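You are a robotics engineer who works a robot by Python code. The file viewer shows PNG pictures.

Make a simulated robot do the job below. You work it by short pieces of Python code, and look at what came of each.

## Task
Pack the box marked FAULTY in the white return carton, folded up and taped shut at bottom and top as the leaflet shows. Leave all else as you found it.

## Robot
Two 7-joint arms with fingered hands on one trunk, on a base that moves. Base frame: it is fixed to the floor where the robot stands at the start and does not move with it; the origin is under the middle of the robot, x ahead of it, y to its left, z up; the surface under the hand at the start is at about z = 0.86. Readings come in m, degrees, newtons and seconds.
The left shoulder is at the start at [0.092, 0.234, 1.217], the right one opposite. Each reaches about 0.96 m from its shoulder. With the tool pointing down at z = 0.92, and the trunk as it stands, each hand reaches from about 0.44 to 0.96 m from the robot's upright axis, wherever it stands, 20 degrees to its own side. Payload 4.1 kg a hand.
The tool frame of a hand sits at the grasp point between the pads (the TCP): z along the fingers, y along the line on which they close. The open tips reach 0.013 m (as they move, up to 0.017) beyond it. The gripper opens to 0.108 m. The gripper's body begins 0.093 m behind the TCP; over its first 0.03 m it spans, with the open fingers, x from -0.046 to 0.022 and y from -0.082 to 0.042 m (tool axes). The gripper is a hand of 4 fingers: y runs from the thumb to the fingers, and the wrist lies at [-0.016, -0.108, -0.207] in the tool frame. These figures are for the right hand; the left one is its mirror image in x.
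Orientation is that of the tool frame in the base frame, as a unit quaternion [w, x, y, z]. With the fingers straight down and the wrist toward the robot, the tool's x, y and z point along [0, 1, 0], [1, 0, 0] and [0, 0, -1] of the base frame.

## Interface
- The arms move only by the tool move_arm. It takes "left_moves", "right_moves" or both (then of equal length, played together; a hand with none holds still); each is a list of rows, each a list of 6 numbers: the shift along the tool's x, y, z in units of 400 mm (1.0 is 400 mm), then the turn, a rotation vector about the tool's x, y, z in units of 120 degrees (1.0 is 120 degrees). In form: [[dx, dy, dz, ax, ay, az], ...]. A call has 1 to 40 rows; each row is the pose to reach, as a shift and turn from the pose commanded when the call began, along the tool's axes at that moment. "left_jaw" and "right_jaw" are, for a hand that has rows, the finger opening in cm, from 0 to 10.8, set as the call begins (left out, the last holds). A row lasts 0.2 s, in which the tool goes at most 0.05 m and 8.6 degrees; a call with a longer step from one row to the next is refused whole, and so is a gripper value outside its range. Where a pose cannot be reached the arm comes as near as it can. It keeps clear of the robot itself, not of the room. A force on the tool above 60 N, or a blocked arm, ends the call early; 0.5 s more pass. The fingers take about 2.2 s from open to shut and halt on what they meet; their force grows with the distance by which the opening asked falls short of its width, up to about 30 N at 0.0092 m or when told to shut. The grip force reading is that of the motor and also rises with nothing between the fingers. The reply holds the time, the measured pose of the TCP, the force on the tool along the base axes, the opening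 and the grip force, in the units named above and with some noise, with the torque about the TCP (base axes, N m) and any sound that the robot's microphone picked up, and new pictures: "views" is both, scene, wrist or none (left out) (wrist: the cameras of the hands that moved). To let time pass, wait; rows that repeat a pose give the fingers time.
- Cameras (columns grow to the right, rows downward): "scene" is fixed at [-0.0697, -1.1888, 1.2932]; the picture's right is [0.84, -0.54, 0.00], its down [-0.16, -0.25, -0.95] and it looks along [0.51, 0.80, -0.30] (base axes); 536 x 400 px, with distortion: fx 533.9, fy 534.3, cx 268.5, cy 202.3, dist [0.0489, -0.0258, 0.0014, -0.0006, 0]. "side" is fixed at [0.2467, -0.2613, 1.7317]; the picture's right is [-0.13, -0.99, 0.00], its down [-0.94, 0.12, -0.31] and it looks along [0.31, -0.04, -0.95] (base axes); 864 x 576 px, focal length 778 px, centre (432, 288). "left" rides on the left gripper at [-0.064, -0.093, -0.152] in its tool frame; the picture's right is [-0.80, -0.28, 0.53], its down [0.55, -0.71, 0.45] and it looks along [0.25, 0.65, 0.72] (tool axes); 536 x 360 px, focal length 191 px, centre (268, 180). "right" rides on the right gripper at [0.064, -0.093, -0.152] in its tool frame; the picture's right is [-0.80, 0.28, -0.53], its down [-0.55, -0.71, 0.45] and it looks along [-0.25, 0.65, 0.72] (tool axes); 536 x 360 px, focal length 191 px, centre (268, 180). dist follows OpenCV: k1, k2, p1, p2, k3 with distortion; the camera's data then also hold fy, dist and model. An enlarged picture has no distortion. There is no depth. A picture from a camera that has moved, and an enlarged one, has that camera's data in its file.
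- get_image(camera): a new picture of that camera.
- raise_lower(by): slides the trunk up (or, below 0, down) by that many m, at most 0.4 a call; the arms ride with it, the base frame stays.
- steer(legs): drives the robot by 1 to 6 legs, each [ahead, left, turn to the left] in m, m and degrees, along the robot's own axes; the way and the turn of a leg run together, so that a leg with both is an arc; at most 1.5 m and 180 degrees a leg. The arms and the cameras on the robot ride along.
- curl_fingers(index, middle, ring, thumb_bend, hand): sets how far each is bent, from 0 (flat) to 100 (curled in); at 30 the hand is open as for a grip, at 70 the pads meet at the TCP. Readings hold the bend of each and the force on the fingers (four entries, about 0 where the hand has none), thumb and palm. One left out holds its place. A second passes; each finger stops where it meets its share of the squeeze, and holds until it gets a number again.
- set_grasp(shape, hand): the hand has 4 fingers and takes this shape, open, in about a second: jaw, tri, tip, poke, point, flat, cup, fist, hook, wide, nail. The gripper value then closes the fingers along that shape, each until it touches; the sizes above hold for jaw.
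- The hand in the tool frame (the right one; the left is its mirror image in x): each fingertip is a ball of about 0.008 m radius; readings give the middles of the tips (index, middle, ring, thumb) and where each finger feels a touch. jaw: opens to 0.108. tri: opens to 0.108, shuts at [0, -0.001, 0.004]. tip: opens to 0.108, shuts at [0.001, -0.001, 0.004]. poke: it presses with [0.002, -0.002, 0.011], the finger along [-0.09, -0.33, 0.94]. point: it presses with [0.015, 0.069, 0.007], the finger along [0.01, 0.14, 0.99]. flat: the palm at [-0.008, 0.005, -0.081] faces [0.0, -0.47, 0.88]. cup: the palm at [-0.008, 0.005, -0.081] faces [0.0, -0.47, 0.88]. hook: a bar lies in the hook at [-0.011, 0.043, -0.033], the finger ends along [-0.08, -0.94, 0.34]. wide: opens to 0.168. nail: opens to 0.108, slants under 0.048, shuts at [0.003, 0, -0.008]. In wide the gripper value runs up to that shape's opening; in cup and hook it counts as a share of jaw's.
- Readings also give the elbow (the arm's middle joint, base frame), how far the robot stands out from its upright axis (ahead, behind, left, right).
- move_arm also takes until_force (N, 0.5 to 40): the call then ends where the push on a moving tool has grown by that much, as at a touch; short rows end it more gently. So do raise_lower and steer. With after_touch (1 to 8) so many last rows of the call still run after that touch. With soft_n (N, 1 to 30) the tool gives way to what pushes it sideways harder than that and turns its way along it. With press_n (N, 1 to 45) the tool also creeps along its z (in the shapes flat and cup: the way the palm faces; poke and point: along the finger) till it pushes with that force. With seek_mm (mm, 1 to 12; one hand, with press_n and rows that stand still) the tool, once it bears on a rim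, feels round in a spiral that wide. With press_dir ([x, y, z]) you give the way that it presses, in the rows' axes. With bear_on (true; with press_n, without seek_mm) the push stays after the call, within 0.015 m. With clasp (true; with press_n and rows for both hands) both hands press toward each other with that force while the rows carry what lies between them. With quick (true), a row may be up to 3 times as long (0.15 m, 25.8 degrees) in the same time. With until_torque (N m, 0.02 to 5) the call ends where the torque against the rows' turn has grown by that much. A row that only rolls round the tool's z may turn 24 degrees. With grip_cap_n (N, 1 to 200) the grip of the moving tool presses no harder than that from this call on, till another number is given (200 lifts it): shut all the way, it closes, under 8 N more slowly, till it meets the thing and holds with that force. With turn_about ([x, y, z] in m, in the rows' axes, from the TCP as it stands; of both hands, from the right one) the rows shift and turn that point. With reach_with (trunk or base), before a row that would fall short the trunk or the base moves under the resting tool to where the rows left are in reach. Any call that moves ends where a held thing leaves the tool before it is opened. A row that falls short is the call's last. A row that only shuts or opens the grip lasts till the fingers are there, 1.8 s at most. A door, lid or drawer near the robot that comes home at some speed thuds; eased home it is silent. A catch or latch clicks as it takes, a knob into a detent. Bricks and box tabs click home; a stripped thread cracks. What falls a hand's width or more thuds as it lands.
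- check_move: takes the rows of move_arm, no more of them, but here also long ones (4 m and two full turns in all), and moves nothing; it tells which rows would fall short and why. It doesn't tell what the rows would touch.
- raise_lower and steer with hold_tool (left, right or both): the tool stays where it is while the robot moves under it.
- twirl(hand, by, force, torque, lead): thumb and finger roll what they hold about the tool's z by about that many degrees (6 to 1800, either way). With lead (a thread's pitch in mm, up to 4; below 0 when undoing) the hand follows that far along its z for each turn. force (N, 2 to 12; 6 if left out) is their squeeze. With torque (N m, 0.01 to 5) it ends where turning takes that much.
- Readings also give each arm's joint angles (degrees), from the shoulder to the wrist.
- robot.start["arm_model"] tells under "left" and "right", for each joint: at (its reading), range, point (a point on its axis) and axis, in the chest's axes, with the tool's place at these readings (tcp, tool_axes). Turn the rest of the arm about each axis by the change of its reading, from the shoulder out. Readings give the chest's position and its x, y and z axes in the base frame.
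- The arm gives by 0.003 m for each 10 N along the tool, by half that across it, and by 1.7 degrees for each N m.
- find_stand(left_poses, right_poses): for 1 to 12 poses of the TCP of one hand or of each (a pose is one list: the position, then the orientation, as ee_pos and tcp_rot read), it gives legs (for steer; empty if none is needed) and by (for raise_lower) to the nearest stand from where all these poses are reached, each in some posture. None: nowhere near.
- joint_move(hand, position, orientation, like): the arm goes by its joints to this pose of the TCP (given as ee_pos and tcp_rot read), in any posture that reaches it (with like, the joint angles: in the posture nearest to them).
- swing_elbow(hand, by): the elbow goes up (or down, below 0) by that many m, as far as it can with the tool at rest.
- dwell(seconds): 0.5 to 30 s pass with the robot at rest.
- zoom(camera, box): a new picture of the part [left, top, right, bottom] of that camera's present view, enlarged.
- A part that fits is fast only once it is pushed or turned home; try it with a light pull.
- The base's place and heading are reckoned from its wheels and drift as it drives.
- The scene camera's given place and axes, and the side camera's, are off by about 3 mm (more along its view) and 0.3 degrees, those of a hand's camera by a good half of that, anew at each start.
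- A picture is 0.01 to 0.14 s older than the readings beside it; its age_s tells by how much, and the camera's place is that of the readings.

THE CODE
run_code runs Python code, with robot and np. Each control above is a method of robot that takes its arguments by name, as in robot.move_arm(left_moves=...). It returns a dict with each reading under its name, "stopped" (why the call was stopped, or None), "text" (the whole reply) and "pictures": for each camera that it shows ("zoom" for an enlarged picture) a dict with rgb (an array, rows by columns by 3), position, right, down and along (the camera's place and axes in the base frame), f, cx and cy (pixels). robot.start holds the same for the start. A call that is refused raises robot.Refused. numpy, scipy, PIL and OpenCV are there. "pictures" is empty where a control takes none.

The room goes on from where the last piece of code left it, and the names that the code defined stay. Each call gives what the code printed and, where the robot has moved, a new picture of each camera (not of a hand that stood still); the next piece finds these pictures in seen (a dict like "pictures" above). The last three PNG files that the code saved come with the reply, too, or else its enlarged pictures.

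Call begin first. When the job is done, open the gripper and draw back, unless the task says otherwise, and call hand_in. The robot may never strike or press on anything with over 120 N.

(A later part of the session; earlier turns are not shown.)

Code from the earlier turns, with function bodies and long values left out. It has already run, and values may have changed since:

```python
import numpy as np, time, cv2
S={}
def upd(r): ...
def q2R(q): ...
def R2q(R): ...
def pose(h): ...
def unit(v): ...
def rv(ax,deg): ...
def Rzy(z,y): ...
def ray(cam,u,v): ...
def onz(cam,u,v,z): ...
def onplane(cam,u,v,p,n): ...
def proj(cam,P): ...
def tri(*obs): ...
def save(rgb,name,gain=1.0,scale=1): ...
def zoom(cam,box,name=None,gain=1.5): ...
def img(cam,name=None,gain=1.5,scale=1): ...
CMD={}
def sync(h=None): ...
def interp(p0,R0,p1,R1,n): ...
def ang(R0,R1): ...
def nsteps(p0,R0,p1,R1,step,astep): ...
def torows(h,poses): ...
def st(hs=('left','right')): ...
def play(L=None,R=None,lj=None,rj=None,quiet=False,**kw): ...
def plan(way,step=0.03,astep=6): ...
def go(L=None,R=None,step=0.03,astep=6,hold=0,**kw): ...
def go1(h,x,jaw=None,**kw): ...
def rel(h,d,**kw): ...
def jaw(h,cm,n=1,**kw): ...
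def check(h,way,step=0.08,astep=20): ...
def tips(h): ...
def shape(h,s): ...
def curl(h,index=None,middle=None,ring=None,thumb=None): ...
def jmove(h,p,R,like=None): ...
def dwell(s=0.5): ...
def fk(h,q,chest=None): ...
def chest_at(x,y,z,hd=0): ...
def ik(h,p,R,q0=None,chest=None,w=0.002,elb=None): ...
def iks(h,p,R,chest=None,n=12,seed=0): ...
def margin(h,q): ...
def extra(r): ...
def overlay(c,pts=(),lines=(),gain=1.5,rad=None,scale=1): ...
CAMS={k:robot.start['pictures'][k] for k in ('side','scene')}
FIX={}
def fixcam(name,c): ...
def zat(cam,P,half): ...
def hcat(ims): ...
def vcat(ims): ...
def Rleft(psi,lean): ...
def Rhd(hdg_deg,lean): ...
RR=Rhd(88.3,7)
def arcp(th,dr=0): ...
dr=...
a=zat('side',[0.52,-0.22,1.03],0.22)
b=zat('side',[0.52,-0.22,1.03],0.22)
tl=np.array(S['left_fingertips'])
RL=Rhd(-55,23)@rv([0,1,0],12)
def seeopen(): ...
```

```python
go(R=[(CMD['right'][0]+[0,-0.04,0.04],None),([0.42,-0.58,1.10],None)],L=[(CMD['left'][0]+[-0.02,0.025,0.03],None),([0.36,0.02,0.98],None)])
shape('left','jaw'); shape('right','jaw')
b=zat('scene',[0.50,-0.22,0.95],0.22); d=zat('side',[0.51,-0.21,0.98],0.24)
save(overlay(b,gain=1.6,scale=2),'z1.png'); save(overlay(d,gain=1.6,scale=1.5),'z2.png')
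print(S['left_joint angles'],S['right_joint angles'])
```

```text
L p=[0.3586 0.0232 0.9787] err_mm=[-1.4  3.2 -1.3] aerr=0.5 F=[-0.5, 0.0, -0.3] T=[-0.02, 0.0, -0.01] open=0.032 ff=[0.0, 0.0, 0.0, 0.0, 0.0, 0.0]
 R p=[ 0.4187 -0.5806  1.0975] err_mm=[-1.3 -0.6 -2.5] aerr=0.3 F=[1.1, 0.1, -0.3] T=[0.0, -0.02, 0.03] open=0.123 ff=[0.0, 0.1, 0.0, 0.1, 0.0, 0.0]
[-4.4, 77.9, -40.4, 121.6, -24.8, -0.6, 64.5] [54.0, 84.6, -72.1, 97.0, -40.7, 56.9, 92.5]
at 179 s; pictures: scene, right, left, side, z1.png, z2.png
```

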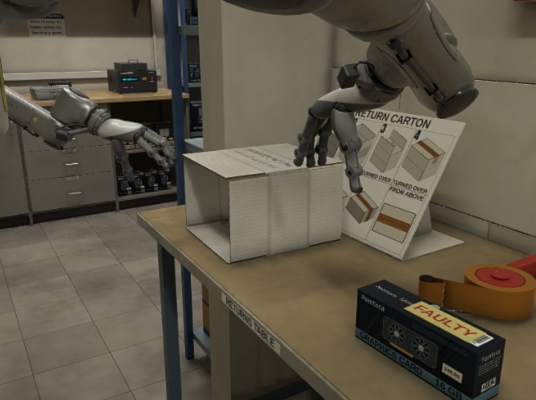

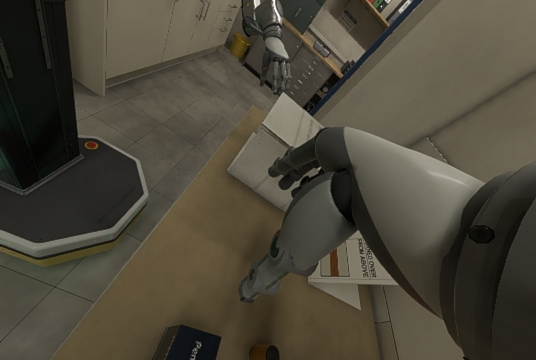

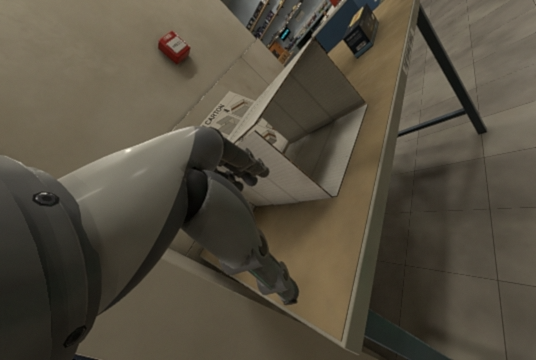

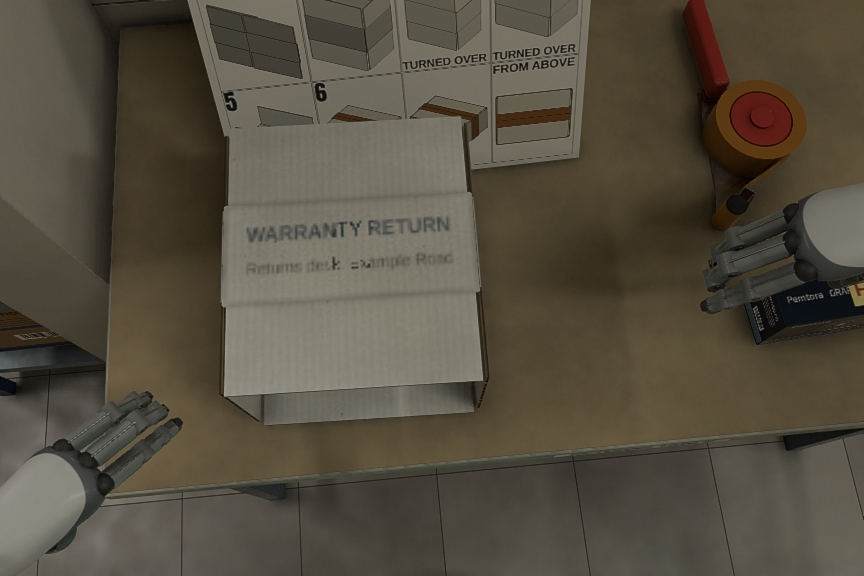

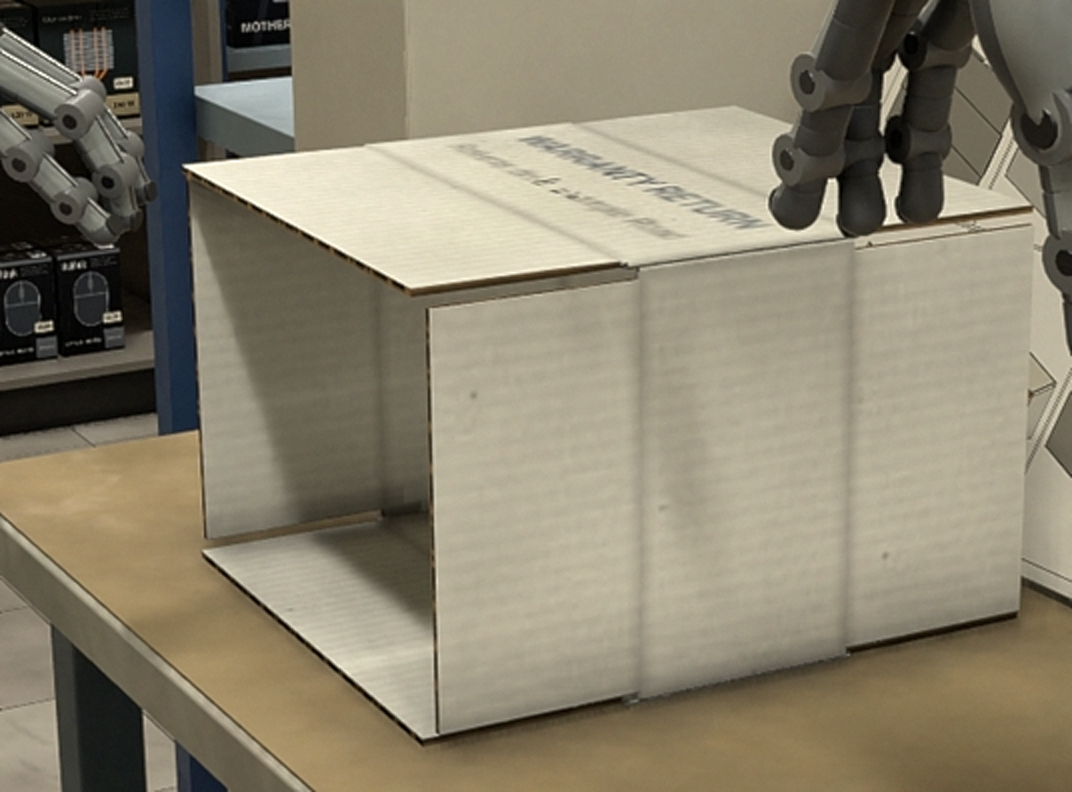

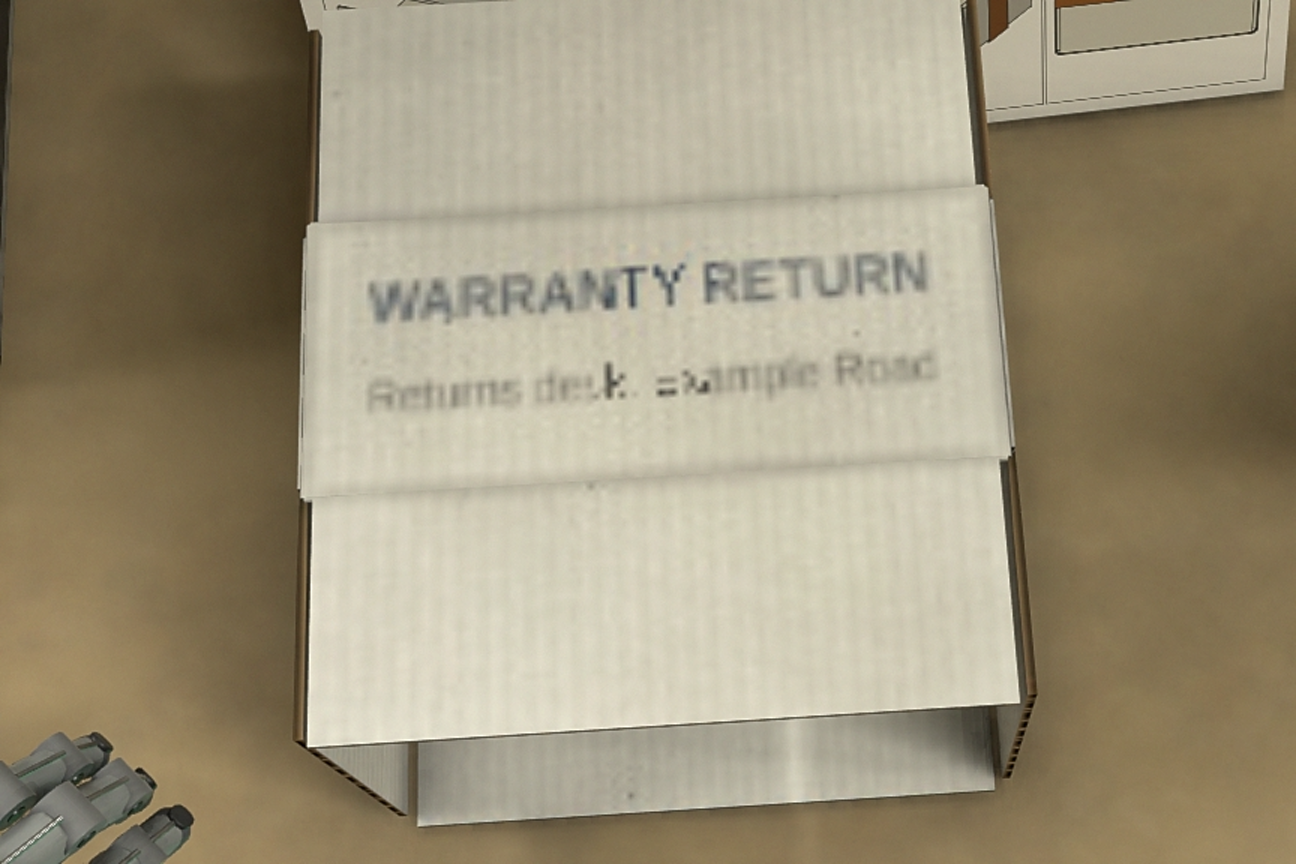

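```python
def T2(sb,sdd): return tri((b,sb[0]/2,sb[1]/2),(d,sdd[0]/1.5,sdd[1]/1.5))
for nm,sb,sdd in [('top long flap near L',(184,164),(308,747)),('top long near R',(411,289),(1019,702)),('R short flap top',(429,308),(1034,694)),('R short flap bot',(437,732),(1008,777)),('L short bot',(205,538),(402,814)),('bot long L',(203,551),(418,825)),('bot long R',(421,740),(994,789)),('wall near R top',(626,264),(1008,459)),('wall near L top',(364,144),(303,498)),('wall far L top',(570,122),(308,224))]:
    print(nm,*T2(sb,sdd))
ch=(np.array(S['chest position']),np.array(S['chest axes']).T)
for h,sg,y0,y1 in (('left',-1,-0.088,-0.22),('right',1,-0.333,-0.465)):
    q=np.array([-14,20,-30,103,-36,10,-40.]); 
    for a_ in np.linspace(0,90,7):
        R=rv([0,1,0],a_)@Rzy([1,0,0],[0,sg,0]); f=a_/90
        p=np.array([0.43+0.05*f,y0+(y1-y0)*f,0.945+0.2*np.sin(np.radians(a_))])
        q,e,an,pts=ik(h,p,R,q,ch,w=0.01); print(h,a_,np.round(q),round(e,4),round(an,1),pts[3].round(2),pts[5].round(2))
```

```text
top long flap near L [ 0.3991 -0.0937  1.0374] [0.0023, 0.0023]
top long near R [ 0.3835 -0.3264  1.0363] [0.0022, 0.0022]
R short flap top [ 0.387  -0.3325  1.0301] [0.0024, 0.0024]
R short flap bot [ 0.3865 -0.3329  0.867 ] [0.0021, 0.0021]
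L short bot [ 0.4033 -0.0883  0.8663] [0.0017, 0.0017]
bot long L [ 0.3992 -0.0939  0.8626] [0.0022, 0.0022]
bot long R [ 0.383  -0.3269  0.8624] [0.002, 0.002]
wall near R top [ 0.4678 -0.3357  1.0356] [0.0025, 0.0025]
wall near L top [ 0.4843 -0.0958  1.0367] [0.0018, 0.0018]
wall far L top [ 0.5862 -0.1023  1.0363] [0.002, 0.002]
left 0.0 [-14.  24. -26. 103. -35.  15. -41.] 0.0 0.0 [-0.1   0.12  1.  ] [0.22 0.02 0.96]
left 15.0 [ -1.  43. -43. 121. -21. -17. -29.] 0.0 0.0 [-0.01  0.22  1.05] [ 0.24 -0.    1.07]
left 30.0 [ 21.  56. -57. 133.  -4. -37. -15.] 0.0 0.0 [0.11 0.27 1.14] [ 0.28 -0.02  1.16]
left 45.0 [ 46.  63. -70. 137.  19. -44.  -3.] 0.0 0.0 [0.2  0.27 1.24] [ 0.32 -0.05  1.24]
left 60.0 [ 63.  64. -72. 134.  49. -45.  -4.] 0.0 0.0 [0.25 0.25 1.32] [ 0.37 -0.07  1.31]
left 75.0 [ 71.  59. -68. 125.  79. -50. -12.] 0.0 0.0 [0.28 0.22 1.34] [ 0.43 -0.09  1.34]
left 90.0 [ 73.  52. -63. 112.  99. -59. -19.] 0.0 0.0 [0.31 0.18 1.34] [ 0.5  -0.11  1.35]
right 0.0 [-11.  13. -34. 102. -40.   7. -45.] 0.0 0.0 [-0.08 -0.58  0.97] [ 0.22 -0.44  0.96]
right 15.0 [  2.  34. -47. 121. -20. -24. -36.] 0.0 0.0 [ 0.01 -0.7   1.02] [ 0.24 -0.46  1.07]
right 30.0 [ 20.  50. -55. 133.  -1. -42. -21.] 0.0 0.0 [ 0.11 -0.77  1.11] [ 0.28 -0.49  1.16]
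right 45.0 [ 42.  66. -66. 137.  21. -41.  -6.] 0.0 0.0 [ 0.18 -0.82  1.25] [ 0.32 -0.51  1.24]
right 60.0 [ 57.  73. -67. 135.  58. -40. -15.] 0.0 0.0 [ 0.2  -0.82  1.33] [ 0.37 -0.53  1.31]
right 75.0 [ 62.  72. -59. 126.  92. -50. -30.] 0.0 0.0 [ 0.21 -0.81  1.35] [ 0.43 -0.55  1.34]
right 90.0 [ 64.  68. -55. 111. 111. -65. -38.] 0.0 0.0 [ 0.24 -0.8   1.35] [ 0.5  -0.57  1.35]
at 179 s; pictures: none, as the robot has not moved
```

```python
Aax=unit([0.9976,-0.069,0]); Bax=np.cross([0,0,1],Aax)
RHl=Rzy(Aax,-Bax); RHr=Rzy(Aax,Bax)
gL=np.array([0.4033,-0.0883+0.002,0.948])+Aax*0.045; gR=np.array([0.3865,-0.3327+0.002,0.948])+Aax*0.045
jaw('left',5,quiet=True); jaw('right',5,quiet=True)
go(L=(gL-Aax*0.13+[0,0.03,0.03],None))
jmove('left',gL-Aax*0.10,RHl,like=[-25,24,-26,110,-35,15,-41])
go(R=([0.32,-0.48,1.10],None))
jmove('right',gR-Aax*0.10,RHr,like=[-22,15,-34,110,-40,7,-45])
print(S['left_joint angles'],S['right_joint angles'],S['left_elbow'],S['right_elbow'])
```

```text
L p=[ 0.3176 -0.0483  0.977 ] err_mm=[-0.9  2.1 -1. ] aerr=0.5 F=[-0.1, 0.7, 0.1] T=[-0.03, 0.0, -0.03] open=0.0503 ff=[0.1, 0.1, 0.0, 0.0, 0.0, 0.0]
 L p=[ 0.3476 -0.0835  0.9487] err_mm=[-0.8 -1.   0.7] aerr=0.2 F=[0.5, -0.3, 0.3] T=[0.01, 0.02, 0.01] open=0.0501 ff=[0.0, 0.1, 0.0, 0.0, 0.0, 0.0]
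 R p=[ 0.3189 -0.4811  1.0986] err_mm=[-1.1 -1.1 -1.4] aerr=0.3 F=[0.4, 0.4, 0.7] T=[-0.03, 0.01, 0.0] open=0.0488 ff=[0.0, 0.0, 0.1, 0.0, 0.1, 0.0]
 R p=[ 0.3314 -0.3267  0.9485] err_mm=[-0.2  0.2  0.5] aerr=0.2 F=[-0.7, 0.5, 1.1] T=[-0.03, 0.01, -0.04] open=0.0489 ff=[0.1, 0.0, 0.0, 0.1, 0.1, 0.0]
[-24.3, 28.4, -26.3, 110.6, -34.3, 20.1, -43.4] [-28.7, 7.8, -34.9, 110.2, -45.8, 9.6, -52.6] [-0.1658, 0.1333, 1.0242] [-0.1992, -0.5319, 0.9999]
at 192 s; pictures: scene, right, left, side
```

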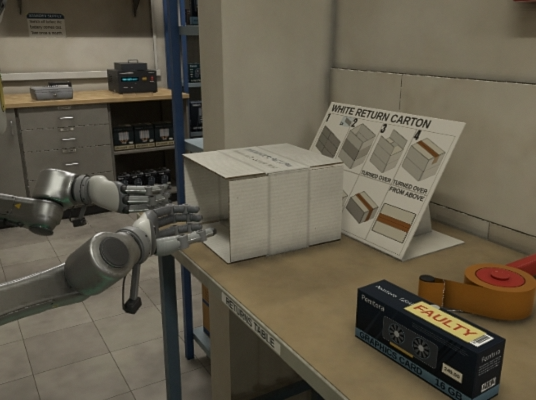

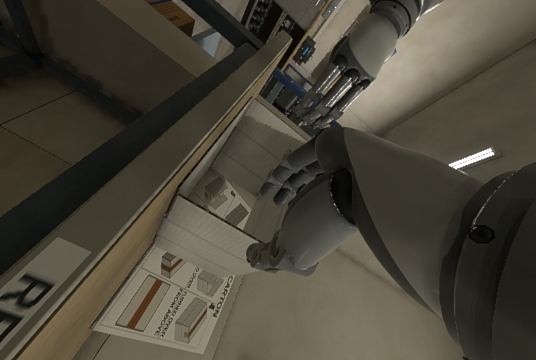

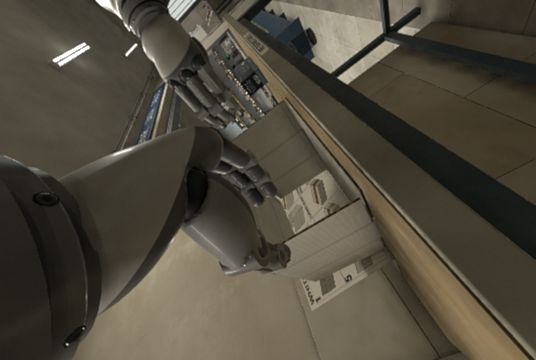

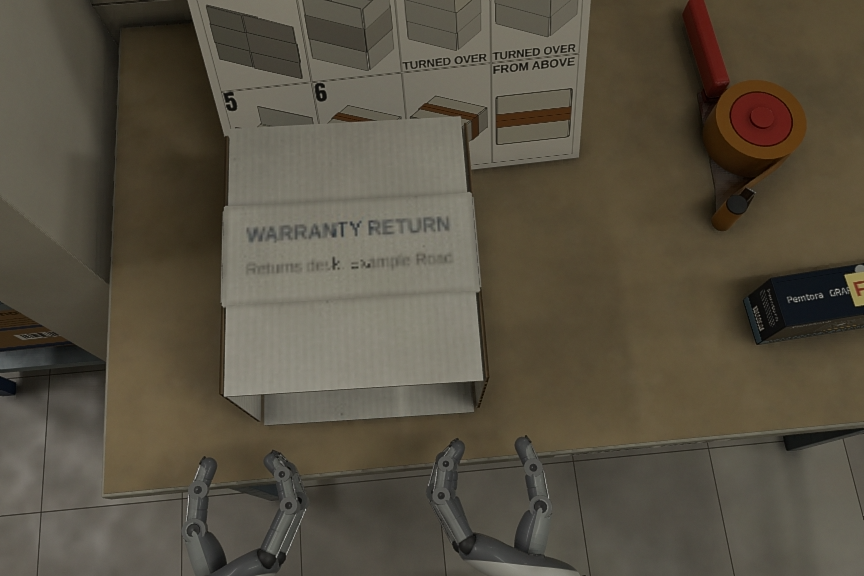

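```python
dwell(0.5)
cal2={}
ims=[]
for h in ('left','right'):
    T=tips(h); cs=zat('side',T.mean(0),0.07); cc=zat('scene',T.mean(0),0.07); cal2[h]=(T,cs,cc)
    ims.append(hcat([overlay(cs,T,rad=0.007,gain=1.8),overlay(cc,T,rad=0.007,gain=1.8,scale=1.45)]))
    print(h,[proj(cs,t).round() for t in T],[(proj(cc,t)*1.45+[864,0]).round() for t in T])
save(vcat(ims),'z1.png')
```

```text
left [array([556., 286.]), array([530., 278.]), array([511., 289.]), array([136., 314.])] [array([1285.,  370.]), array([1278.,  301.]), array([1260.,  234.]), array([1198.,  262.])]
right [array([339., 309.]), array([329., 291.]), array([332., 298.]), array([731., 273.])] [array([1233.,  344.]), array([1230.,  261.]), array([1212.,  186.]), array([1345.,  382.])]
at 192 s; pictures: scene, side, z1.png
```

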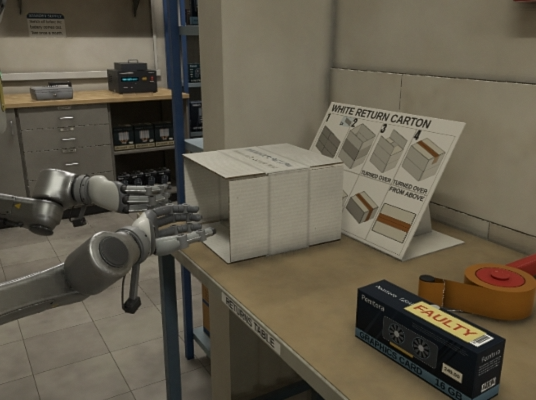

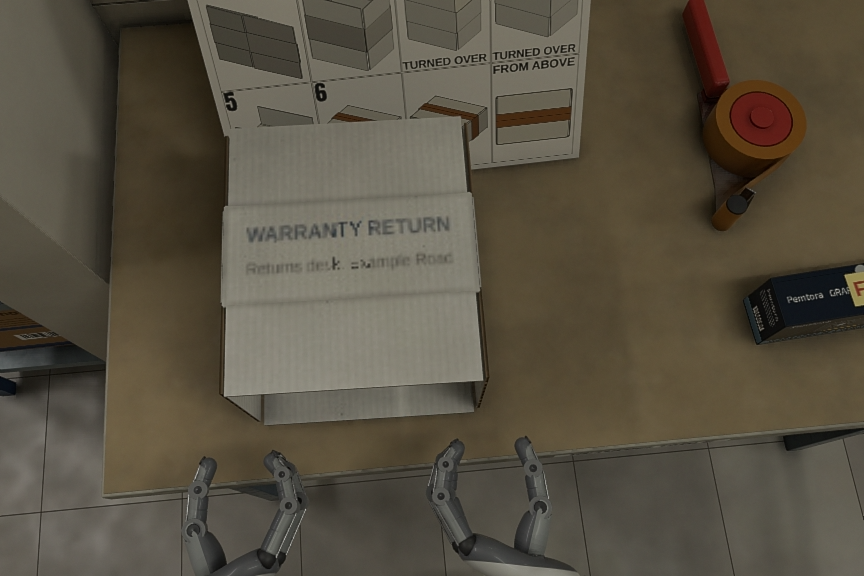

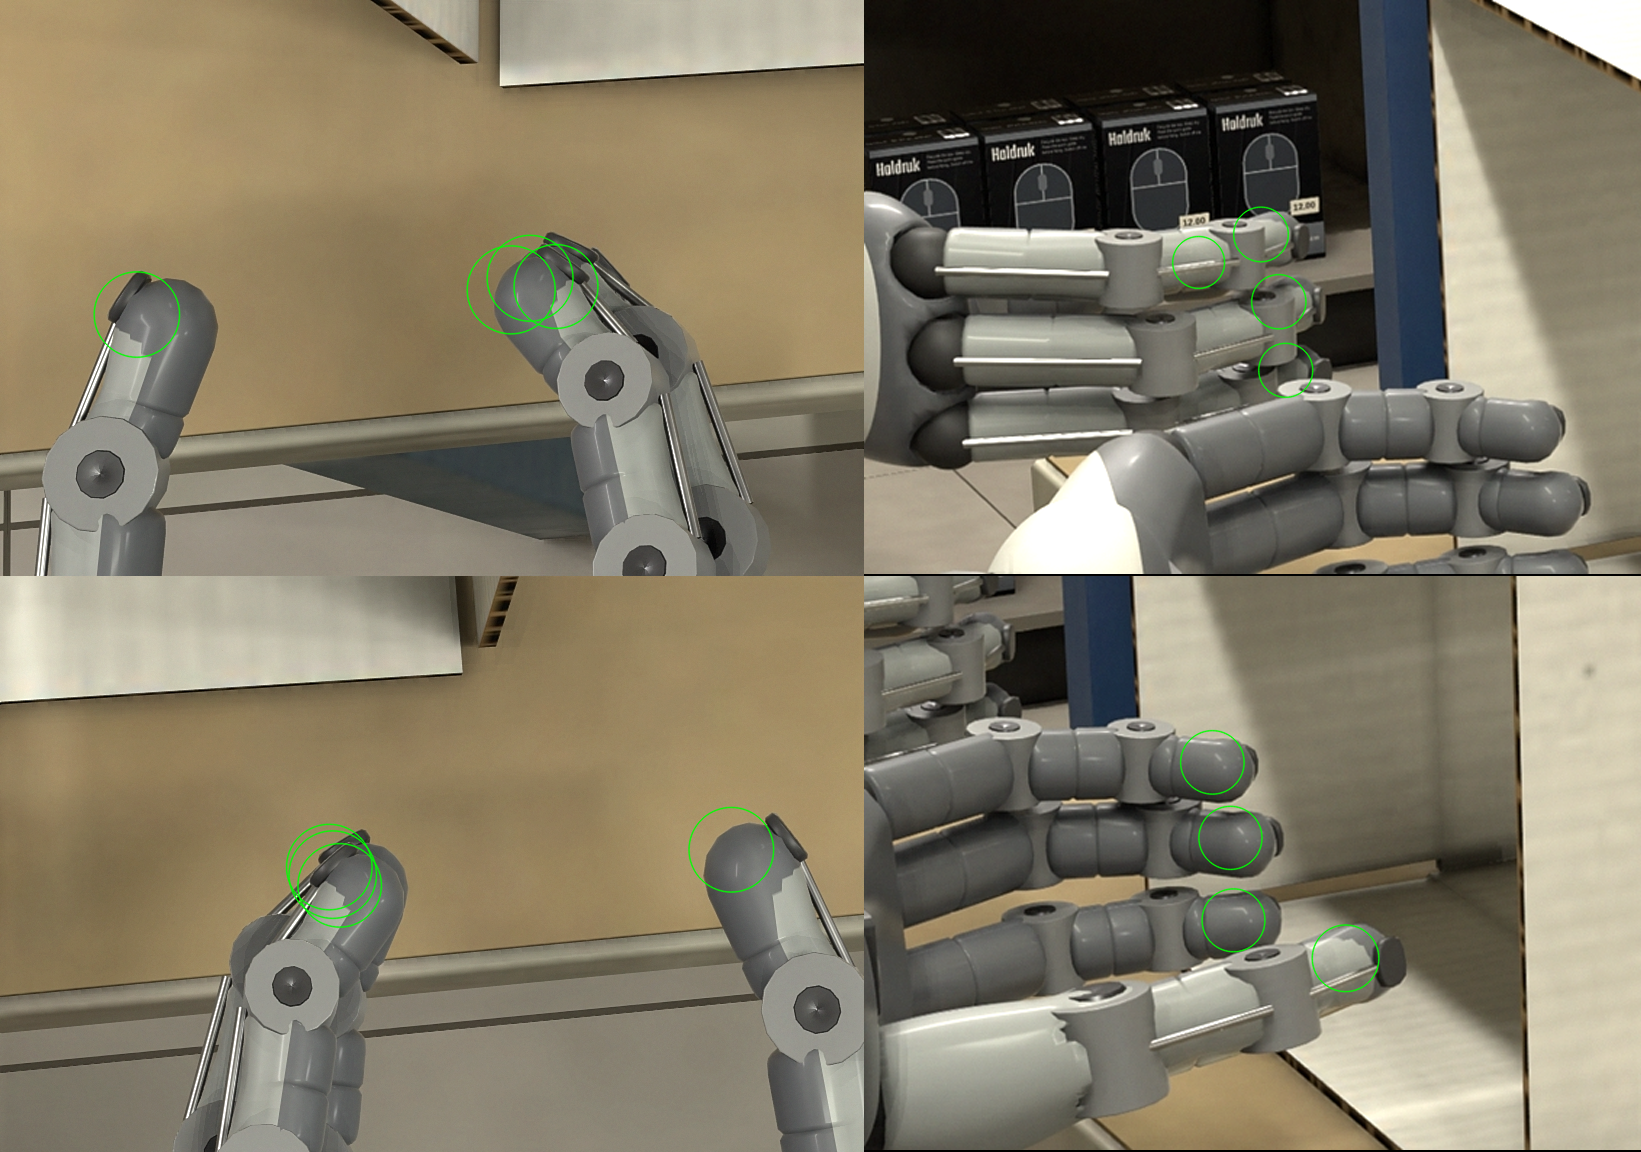

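```python
FIX['side']=(np.eye(3),-0.0047*np.array(CAMS['side']['right'])-0.0024*np.array(CAMS['side']['down']))
FIX['scene']=(np.eye(3),-0.003*np.array(CAMS['scene']['right'])-0.001*np.array(CAMS['scene']['down']))
b=fixcam('scene',b); d=fixcam('side',d)
for nm,sb,sdd in [('top long flap near L',(184,164),(308,747)),('top long near R',(411,289),(1019,702)),('R short flap top',(429,308),(1034,694)),('R short flap bot',(437,732),(1008,777)),('L short bot',(205,538),(402,814)),('bot long L',(203,551),(418,825)),('bot long R',(421,740),(994,789))]:
    print(nm,*T2(sb,sdd))
eL=T2((205,538),(402,814))[0]; eR=T2((437,732),(1008,777))[0]
gL=np.array([eL[0],eL[1],0.948])+Aax*0.045; gR=np.array([eR[0],eR[1],0.948])+Aax*0.045
go(L=(gL-Aax*0.07,RHl),R=(gR-Aax*0.07,RHr))
go(L=(gL,RHl),R=(gR,RHr),step=0.012)
go(L=(gL,RHl),R=(gR,RHr),lj=0,rj=0,hold=8,grip_cap_n=20)
print(S['left_grip_force'],S['right_grip_force'],S['left_joint angles'],S['right_joint angles'])
```

```text
top long flap near L [ 0.4002 -0.0886  1.0376] [0.0004, 0.0004]
top long near R [ 0.3849 -0.3214  1.0365] [0.0004, 0.0004]
R short flap top [ 0.3884 -0.3274  1.0303] [0.0007, 0.0007]
R short flap bot [ 0.3878 -0.3279  0.8664] [0.0002, 0.0002]
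L short bot [ 0.4046 -0.083   0.8658] [0.0003, 0.0003]
bot long L [ 0.4004 -0.0886  0.8621] [0.0002, 0.0002]
bot long R [ 0.3843 -0.3219  0.8617] [0.0001, 0.0001]
 L p=[ 0.3806 -0.0814  0.9492] err_mm=[ 1.  -0.1  1.2] aerr=0.2 F=[0.2, -0.5, 0.0] T=[-0.02, 0.0, 0.01] open=0.0501 ff=[0.1, 0.1, 0.0, 0.0, 0.1, 0.1]
 R p=[ 0.3638 -0.3266  0.9465] err_mm=[ 0.9 -0.4 -1.5] aerr=0.2 F=[-0.2, 0.1, 0.5] T=[0.0, 0.0, -0.05] open=0.0489 ff=[0.1, 0.0, 0.0, 0.0, 0.0, 0.1]
 L p=[ 0.4506 -0.087   0.9499] err_mm=[ 1.1 -0.9  1.9] aerr=0.2 F=[0.1, -0.5, 0.0] T=[-0.01, 0.01, 0.0] open=0.0501 ff=[0.0, 0.1, 0.0, 0.0, 0.1, 0.0]
 R p=[ 0.4333 -0.3307  0.9478] err_mm=[ 0.6  0.3 -0.2] aerr=0.2 F=[-0.7, 0.1, 0.1] T=[-0.02, 0.0, 0.04] open=0.0489 ff=[0.0, 0.0, 0.0, 0.0, 0.0, 0.1]
 L p=[ 0.4496 -0.0878  0.9487] err_mm=[ 0.1 -1.7  0.7] aerr=0.1 F=[0.0, -1.2, -0.1] T=[0.11, 0.0, -0.1] open=0.0 ff=[10.1, 7.9, 2.2, 0.1, 18.1, 0.0]
 R p=[ 0.4335 -0.3304  0.9474] err_mm=[ 0.8  0.6 -0.6] aerr=0.3 F=[1.3, 1.9, 0.4] T=[-0.02, 0.03, 0.03] open=0.0004 ff=[10.0, 5.5, 2.3, 0.1, 15.8, 0.0]
20.0 20.6 [-9.2, 28.4, -28.0, 101.1, -31.9, 17.1, -38.7] [-12.8, 9.4, -33.1, 102.3, -42.0, 4.2, -46.8]
at 199 s; pictures: scene, right, left, side
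```

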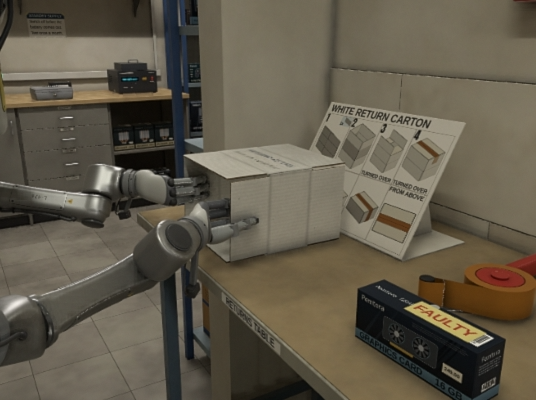

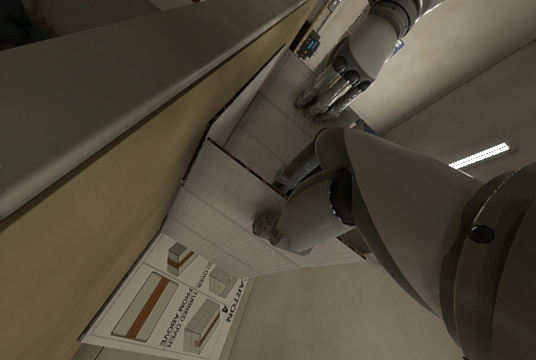

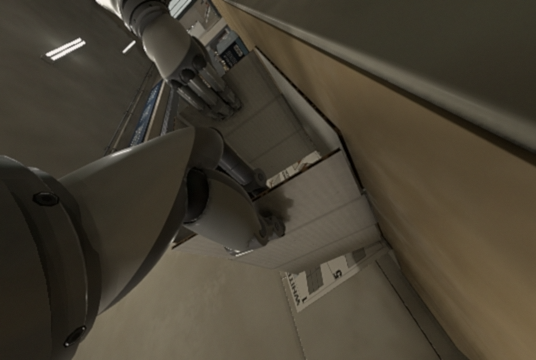

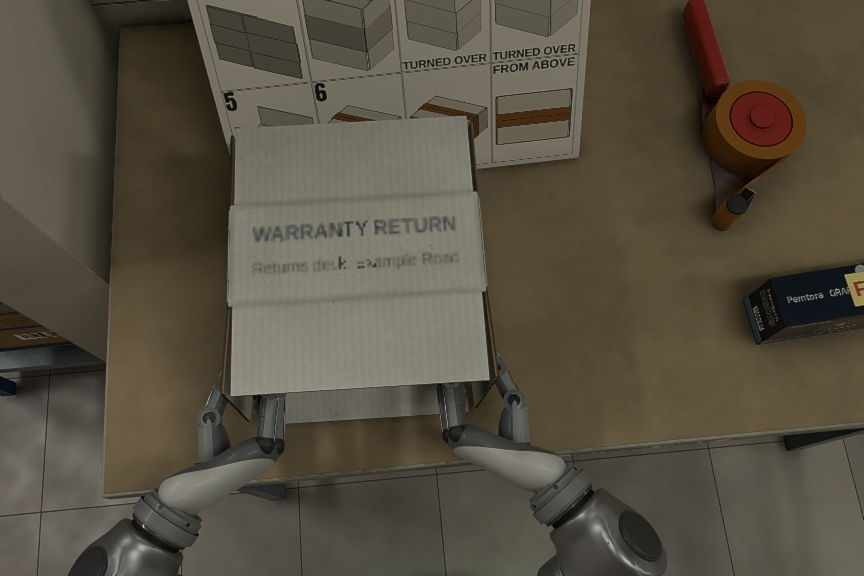

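```python
G0=(CMD['left'][0]+CMD['right'][0])/2
oL=CMD['left'][0]-G0; oR=CMD['right'][0]-G0; RL0=CMD['left'][1]; RR0=CMD['right'][1]
def carry(G,Rm): return (G+Rm@oL,Rm@RL0),(G+Rm@oR,Rm@RR0)
way=[]
way.append(carry(G0+[-0.005,0,0.02],np.eye(3)))
for a_ in (10,20,30,45):
    f=a_/90; t=np.radians(a_)
    G=np.array([0.435+0.035*f,G0[1]+(-0.39-G0[1])*f,0.86+0.025+0.225*np.sin(t)+0.088*np.cos(t)])
    way.append(carry(G,rv([0,0,1],4*f)@rv(Bax,a_)))
go(L=[w[0] for w in way],R=[w[1] for w in way],step=0.012,astep=3)
print(S['left_joint angles'],S['right_joint angles'],S['left_elbow'],S['right_elbow'])
```

```text
L p=[ 0.4567 -0.1778  1.1057] err_mm=[ 0.1 -1.2 -0.7] aerr=0.4 F=[0.4, -3.6, -1.3] T=[-0.04, 0.05, -0.02] open=0.0 ff=[15.2, 6.5, 2.6, 0.0, 20.7, 0.1]
 R p=[ 0.4484 -0.4228  1.1051] err_mm=[ 0.  -0.8 -1.2] aerr=0.2 F=[0.1, 3.5, -1.0] T=[0.03, 0.0, 0.0] open=0.0005 ff=[11.5, 5.1, 1.6, 0.0, 14.4, 0.0]
[45.9, 59.7, -64.5, 138.3, 25.1, -48.3, -7.9] [28.6, 60.5, -44.6, 141.8, 32.7, -52.8, -20.9] [0.2135, 0.2558, 1.2353] [0.1401, -0.8121, 1.1861]
at 204 s; pictures: scene, right, left, side
```

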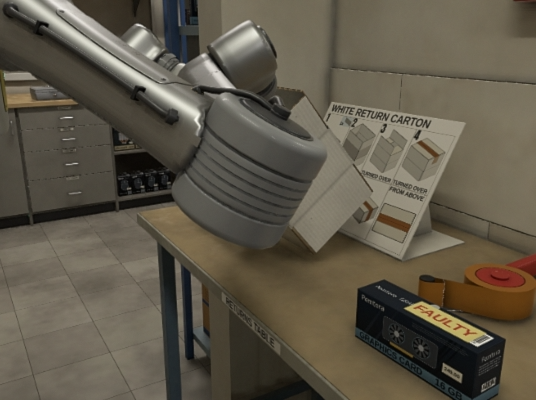

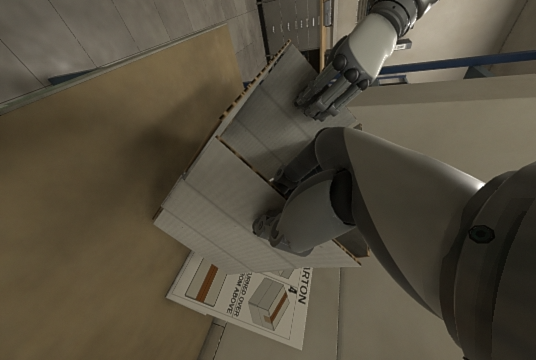

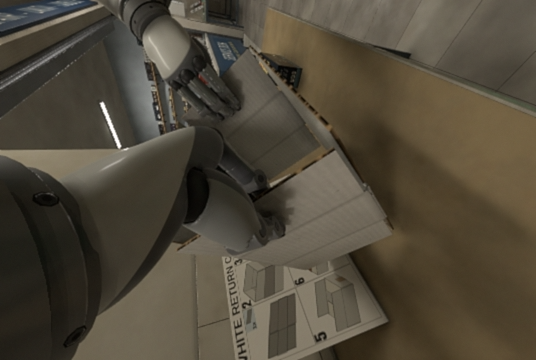

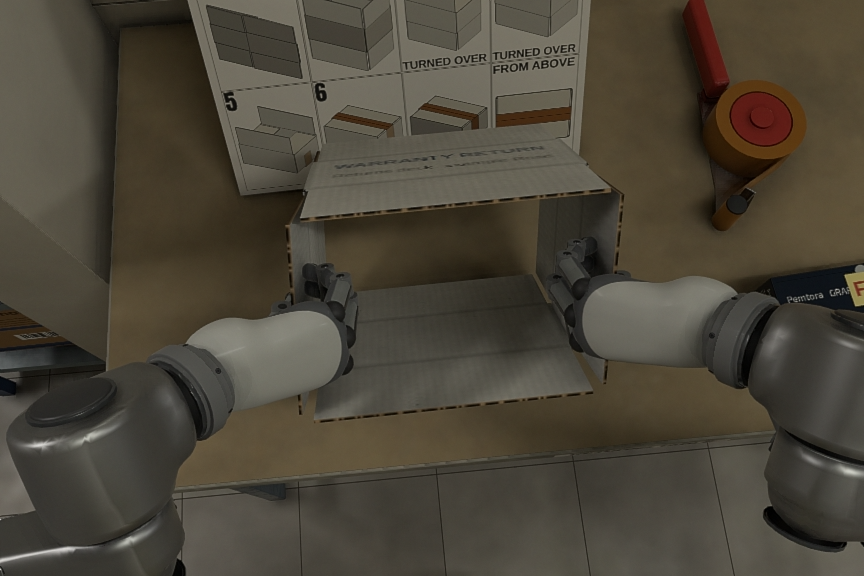

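```python
way=[]
for a_ in (55,65,78,90):
    f=a_/90; t=np.radians(a_)
    G=np.array([0.435+0.035*f,G0[1]+(-0.39-G0[1])*f,0.86+0.025+0.225*np.sin(t)+0.088*np.cos(t)])
    way.append(carry(G,rv([0,0,1],4*f)@rv(Bax,a_)))
go(L=[w[0] for w in way],R=[w[1] for w in way],step=0.012,astep=3)
print(S['left_joint angles'],S['right_joint angles'],S['left_elbow'],S['right_elbow'])
b=zat('scene',[0.47,-0.39,1.0],0.25); save(overlay(b,gain=1.6,scale=1.6),'z1.png')
```

```text
L p=[ 0.4725 -0.27    1.1107] err_mm=[ 2.6 -2.7  0.6] aerr=0.4 F=[-0.1, -2.9, -0.8] T=[-0.06, -0.03, 0.07] open=0.0 ff=[16.7, 5.1, 2.3, 0.1, 20.9, 0.0]
 R p=[ 0.472  -0.5134  1.1094] err_mm=[ 1.9 -0.7 -0.5] aerr=0.6 F=[0.5, 2.8, -2.4] T=[0.06, 0.03, 0.01] open=0.0009 ff=[12.0, 4.5, 2.5, 0.0, 15.8, 0.0]
[70.7, 45.5, -64.7, 113.1, 90.0, -57.2, -12.4] [51.3, 68.8, -43.9, 111.9, 109.1, -69.0, -43.0] [0.3279, 0.1458, 1.3101] [0.1985, -0.8182, 1.3041]
at 208 s; pictures: scene, right, left, side, z1.png
```

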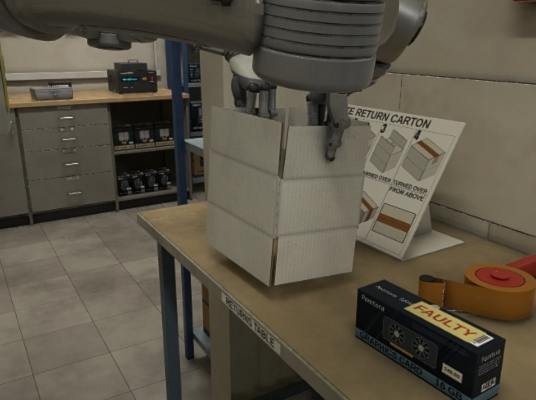

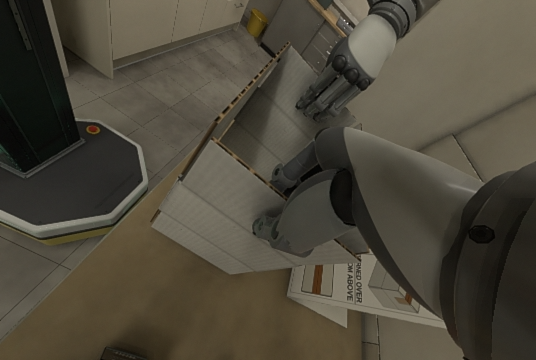

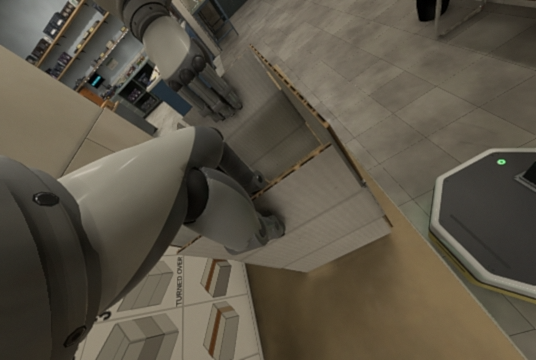

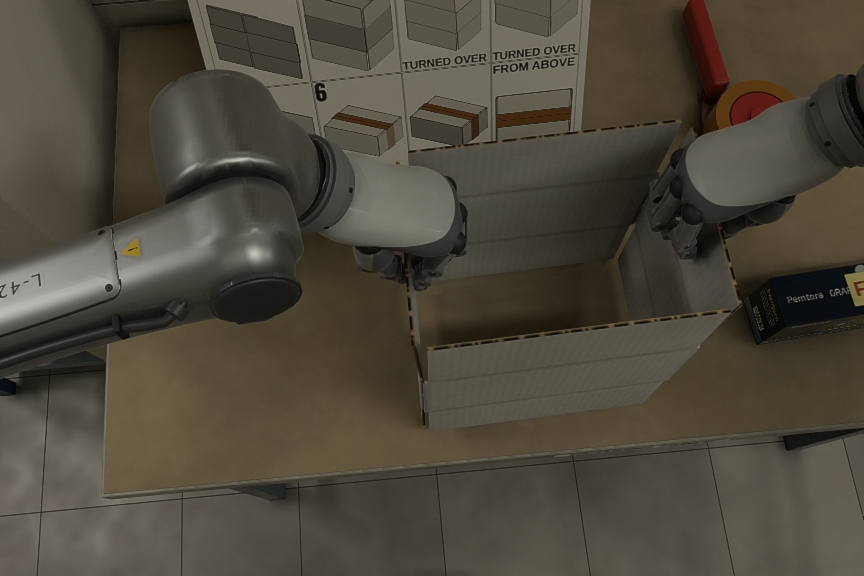

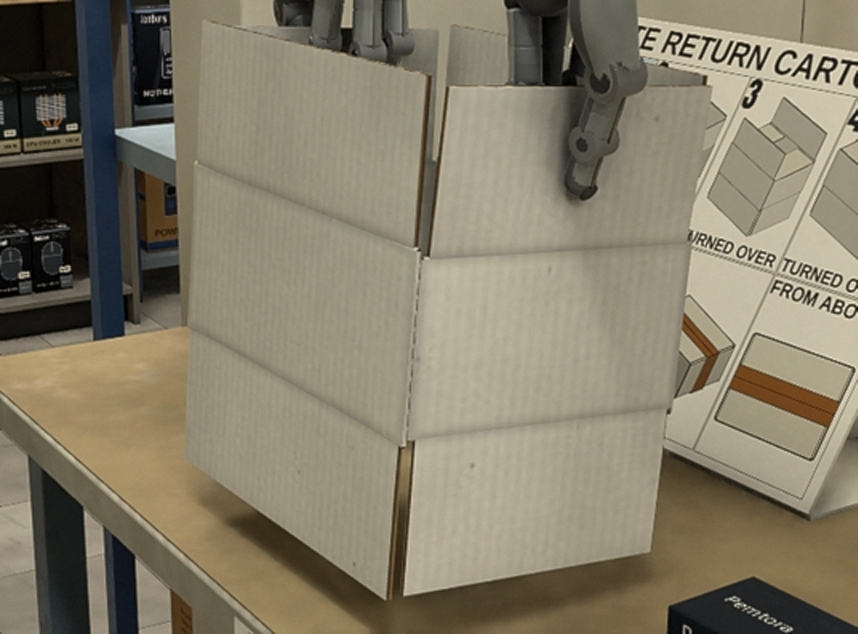

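```python
dz=np.array([0,0,-0.035])
r=go(L=(CMD['left'][0]+dz,None),R=(CMD['right'][0]+dz,None),step=0.003,until_force=3)
dwell(0.6); st()
go(L=(None,None),R=(None,None),lj=4,rj=4,hold=5)
up=np.array([0,0,0.10])
go(L=(CMD['left'][0]+up,None),R=(CMD['right'][0]+up,None),step=0.02)
go(L=(CMD['left'][0]+[-0.02,0.12,0],None),R=(CMD['right'][0]+[-0.02,-0.10,0],None),lj=0,rj=0)
b=zat('scene',[0.47,-0.39,1.0],0.25); save(overlay(b,gain=1.6,scale=2),'z1.png')
d=zat('side',[0.47,-0.39,1.06],0.2); save(overlay(d,gain=1.6,scale=1.5),'z2.png')
```

```text
!! stopped in row 9 (right hand): the force on the tool changed by as much as was asked; the commanded pose now lies on the row's line, as far along as the tool got
 L p=[ 0.4709 -0.2694  1.0888] err_mm=[0. 0. 0.] aerr=0.0 F=[0.3, -2.6, -0.6] T=[-0.03, -0.06, -0.04] open=0.0 ff=[10.9, 6.4, 2.7, 0.1, 18.5, 0.1]
 R p=[ 0.4716 -0.5135  1.0889] err_mm=[0. 0. 0.] aerr=0.0 F=[-0.4, 1.0, -0.2] T=[0.05, -0.03, 0.1] open=0.0008 ff=[9.2, 5.4, 3.2, 0.0, 15.9, 0.1]
 L p=[ 0.4709 -0.2694  1.0889] err_mm=[0.  0.  0.1] aerr=0.0 F=[0.3, -1.4, -0.7] T=[-0.04, -0.05, -0.06] open=0.0 ff=[11.0, 6.6, 2.8, 0.0, 18.5, 0.0]
 R p=[ 0.4715 -0.5136  1.0889] err_mm=[-0.1 -0.1  0. ] aerr=0.0 F=[-0.2, 1.6, 0.7] T=[0.02, -0.02, 0.08] open=0.0008 ff=[9.2, 5.4, 3.1, 0.0, 15.7, 0.0]
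 L p=[ 0.4698 -0.2662  1.0898] err_mm=[-1.1  3.2  1. ] aerr=0.2 F=[0.2, 0.6, 0.1] T=[-0.02, 0.0, 0.01] open=0.041 ff=[0.0, 0.0, 0.1, 0.0, 0.0, 0.0]
 R p=[ 0.4705 -0.5111  1.0894] err_mm=[-1.1  2.4  0.5] aerr=0.1 F=[-0.5, -0.1, 0.4] T=[-0.02, -0.03, -0.06] open=0.041 ff=[0.0, 0.0, 0.0, 0.1, 0.1, 0.1]
 L p=[ 0.4696 -0.2664  1.1894] err_mm=[-1.3  3.   0.6] aerr=0.3 F=[-0.4, 0.3, 0.1] T=[0.02, 0.02, -0.02] open=0.041 ff=[0.0, 0.0, 0.0, 0.1, 0.0, 0.0]
 R p=[ 0.4694 -0.5114  1.1907] err_mm=[-2.2  2.1  1.8] aerr=0.2 F=[-0.2, -0.1, -0.3] T=[-0.01, 0.0, 0.01] open=0.041 ff=[0.0, 0.1, 0.0, 0.1, 0.0, 0.1]
 L p=[ 0.4483 -0.1483  1.1909] err_mm=[-2.6  1.1  2.1] aerr=0.3 F=[-0.1, -1.2, 0.2] T=[-0.02, 0.01, -0.02] open=0.0001 ff=[0.1, 0.0, 0.0, 0.0, 0.0, 0.0]
 R p=[ 0.4492 -0.6118  1.1919] err_mm=[-2.4  1.7  3. ] aerr=0.4 F=[0.5, -0.8, 0.1] T=[0.03, -0.04, 0.0] open=0.0 ff=[0.0, 0.1, 0.1, 0.1, 0.1, 0.0]
at 218 s; pictures: scene, right, left, side, z1.png, z2.png
```

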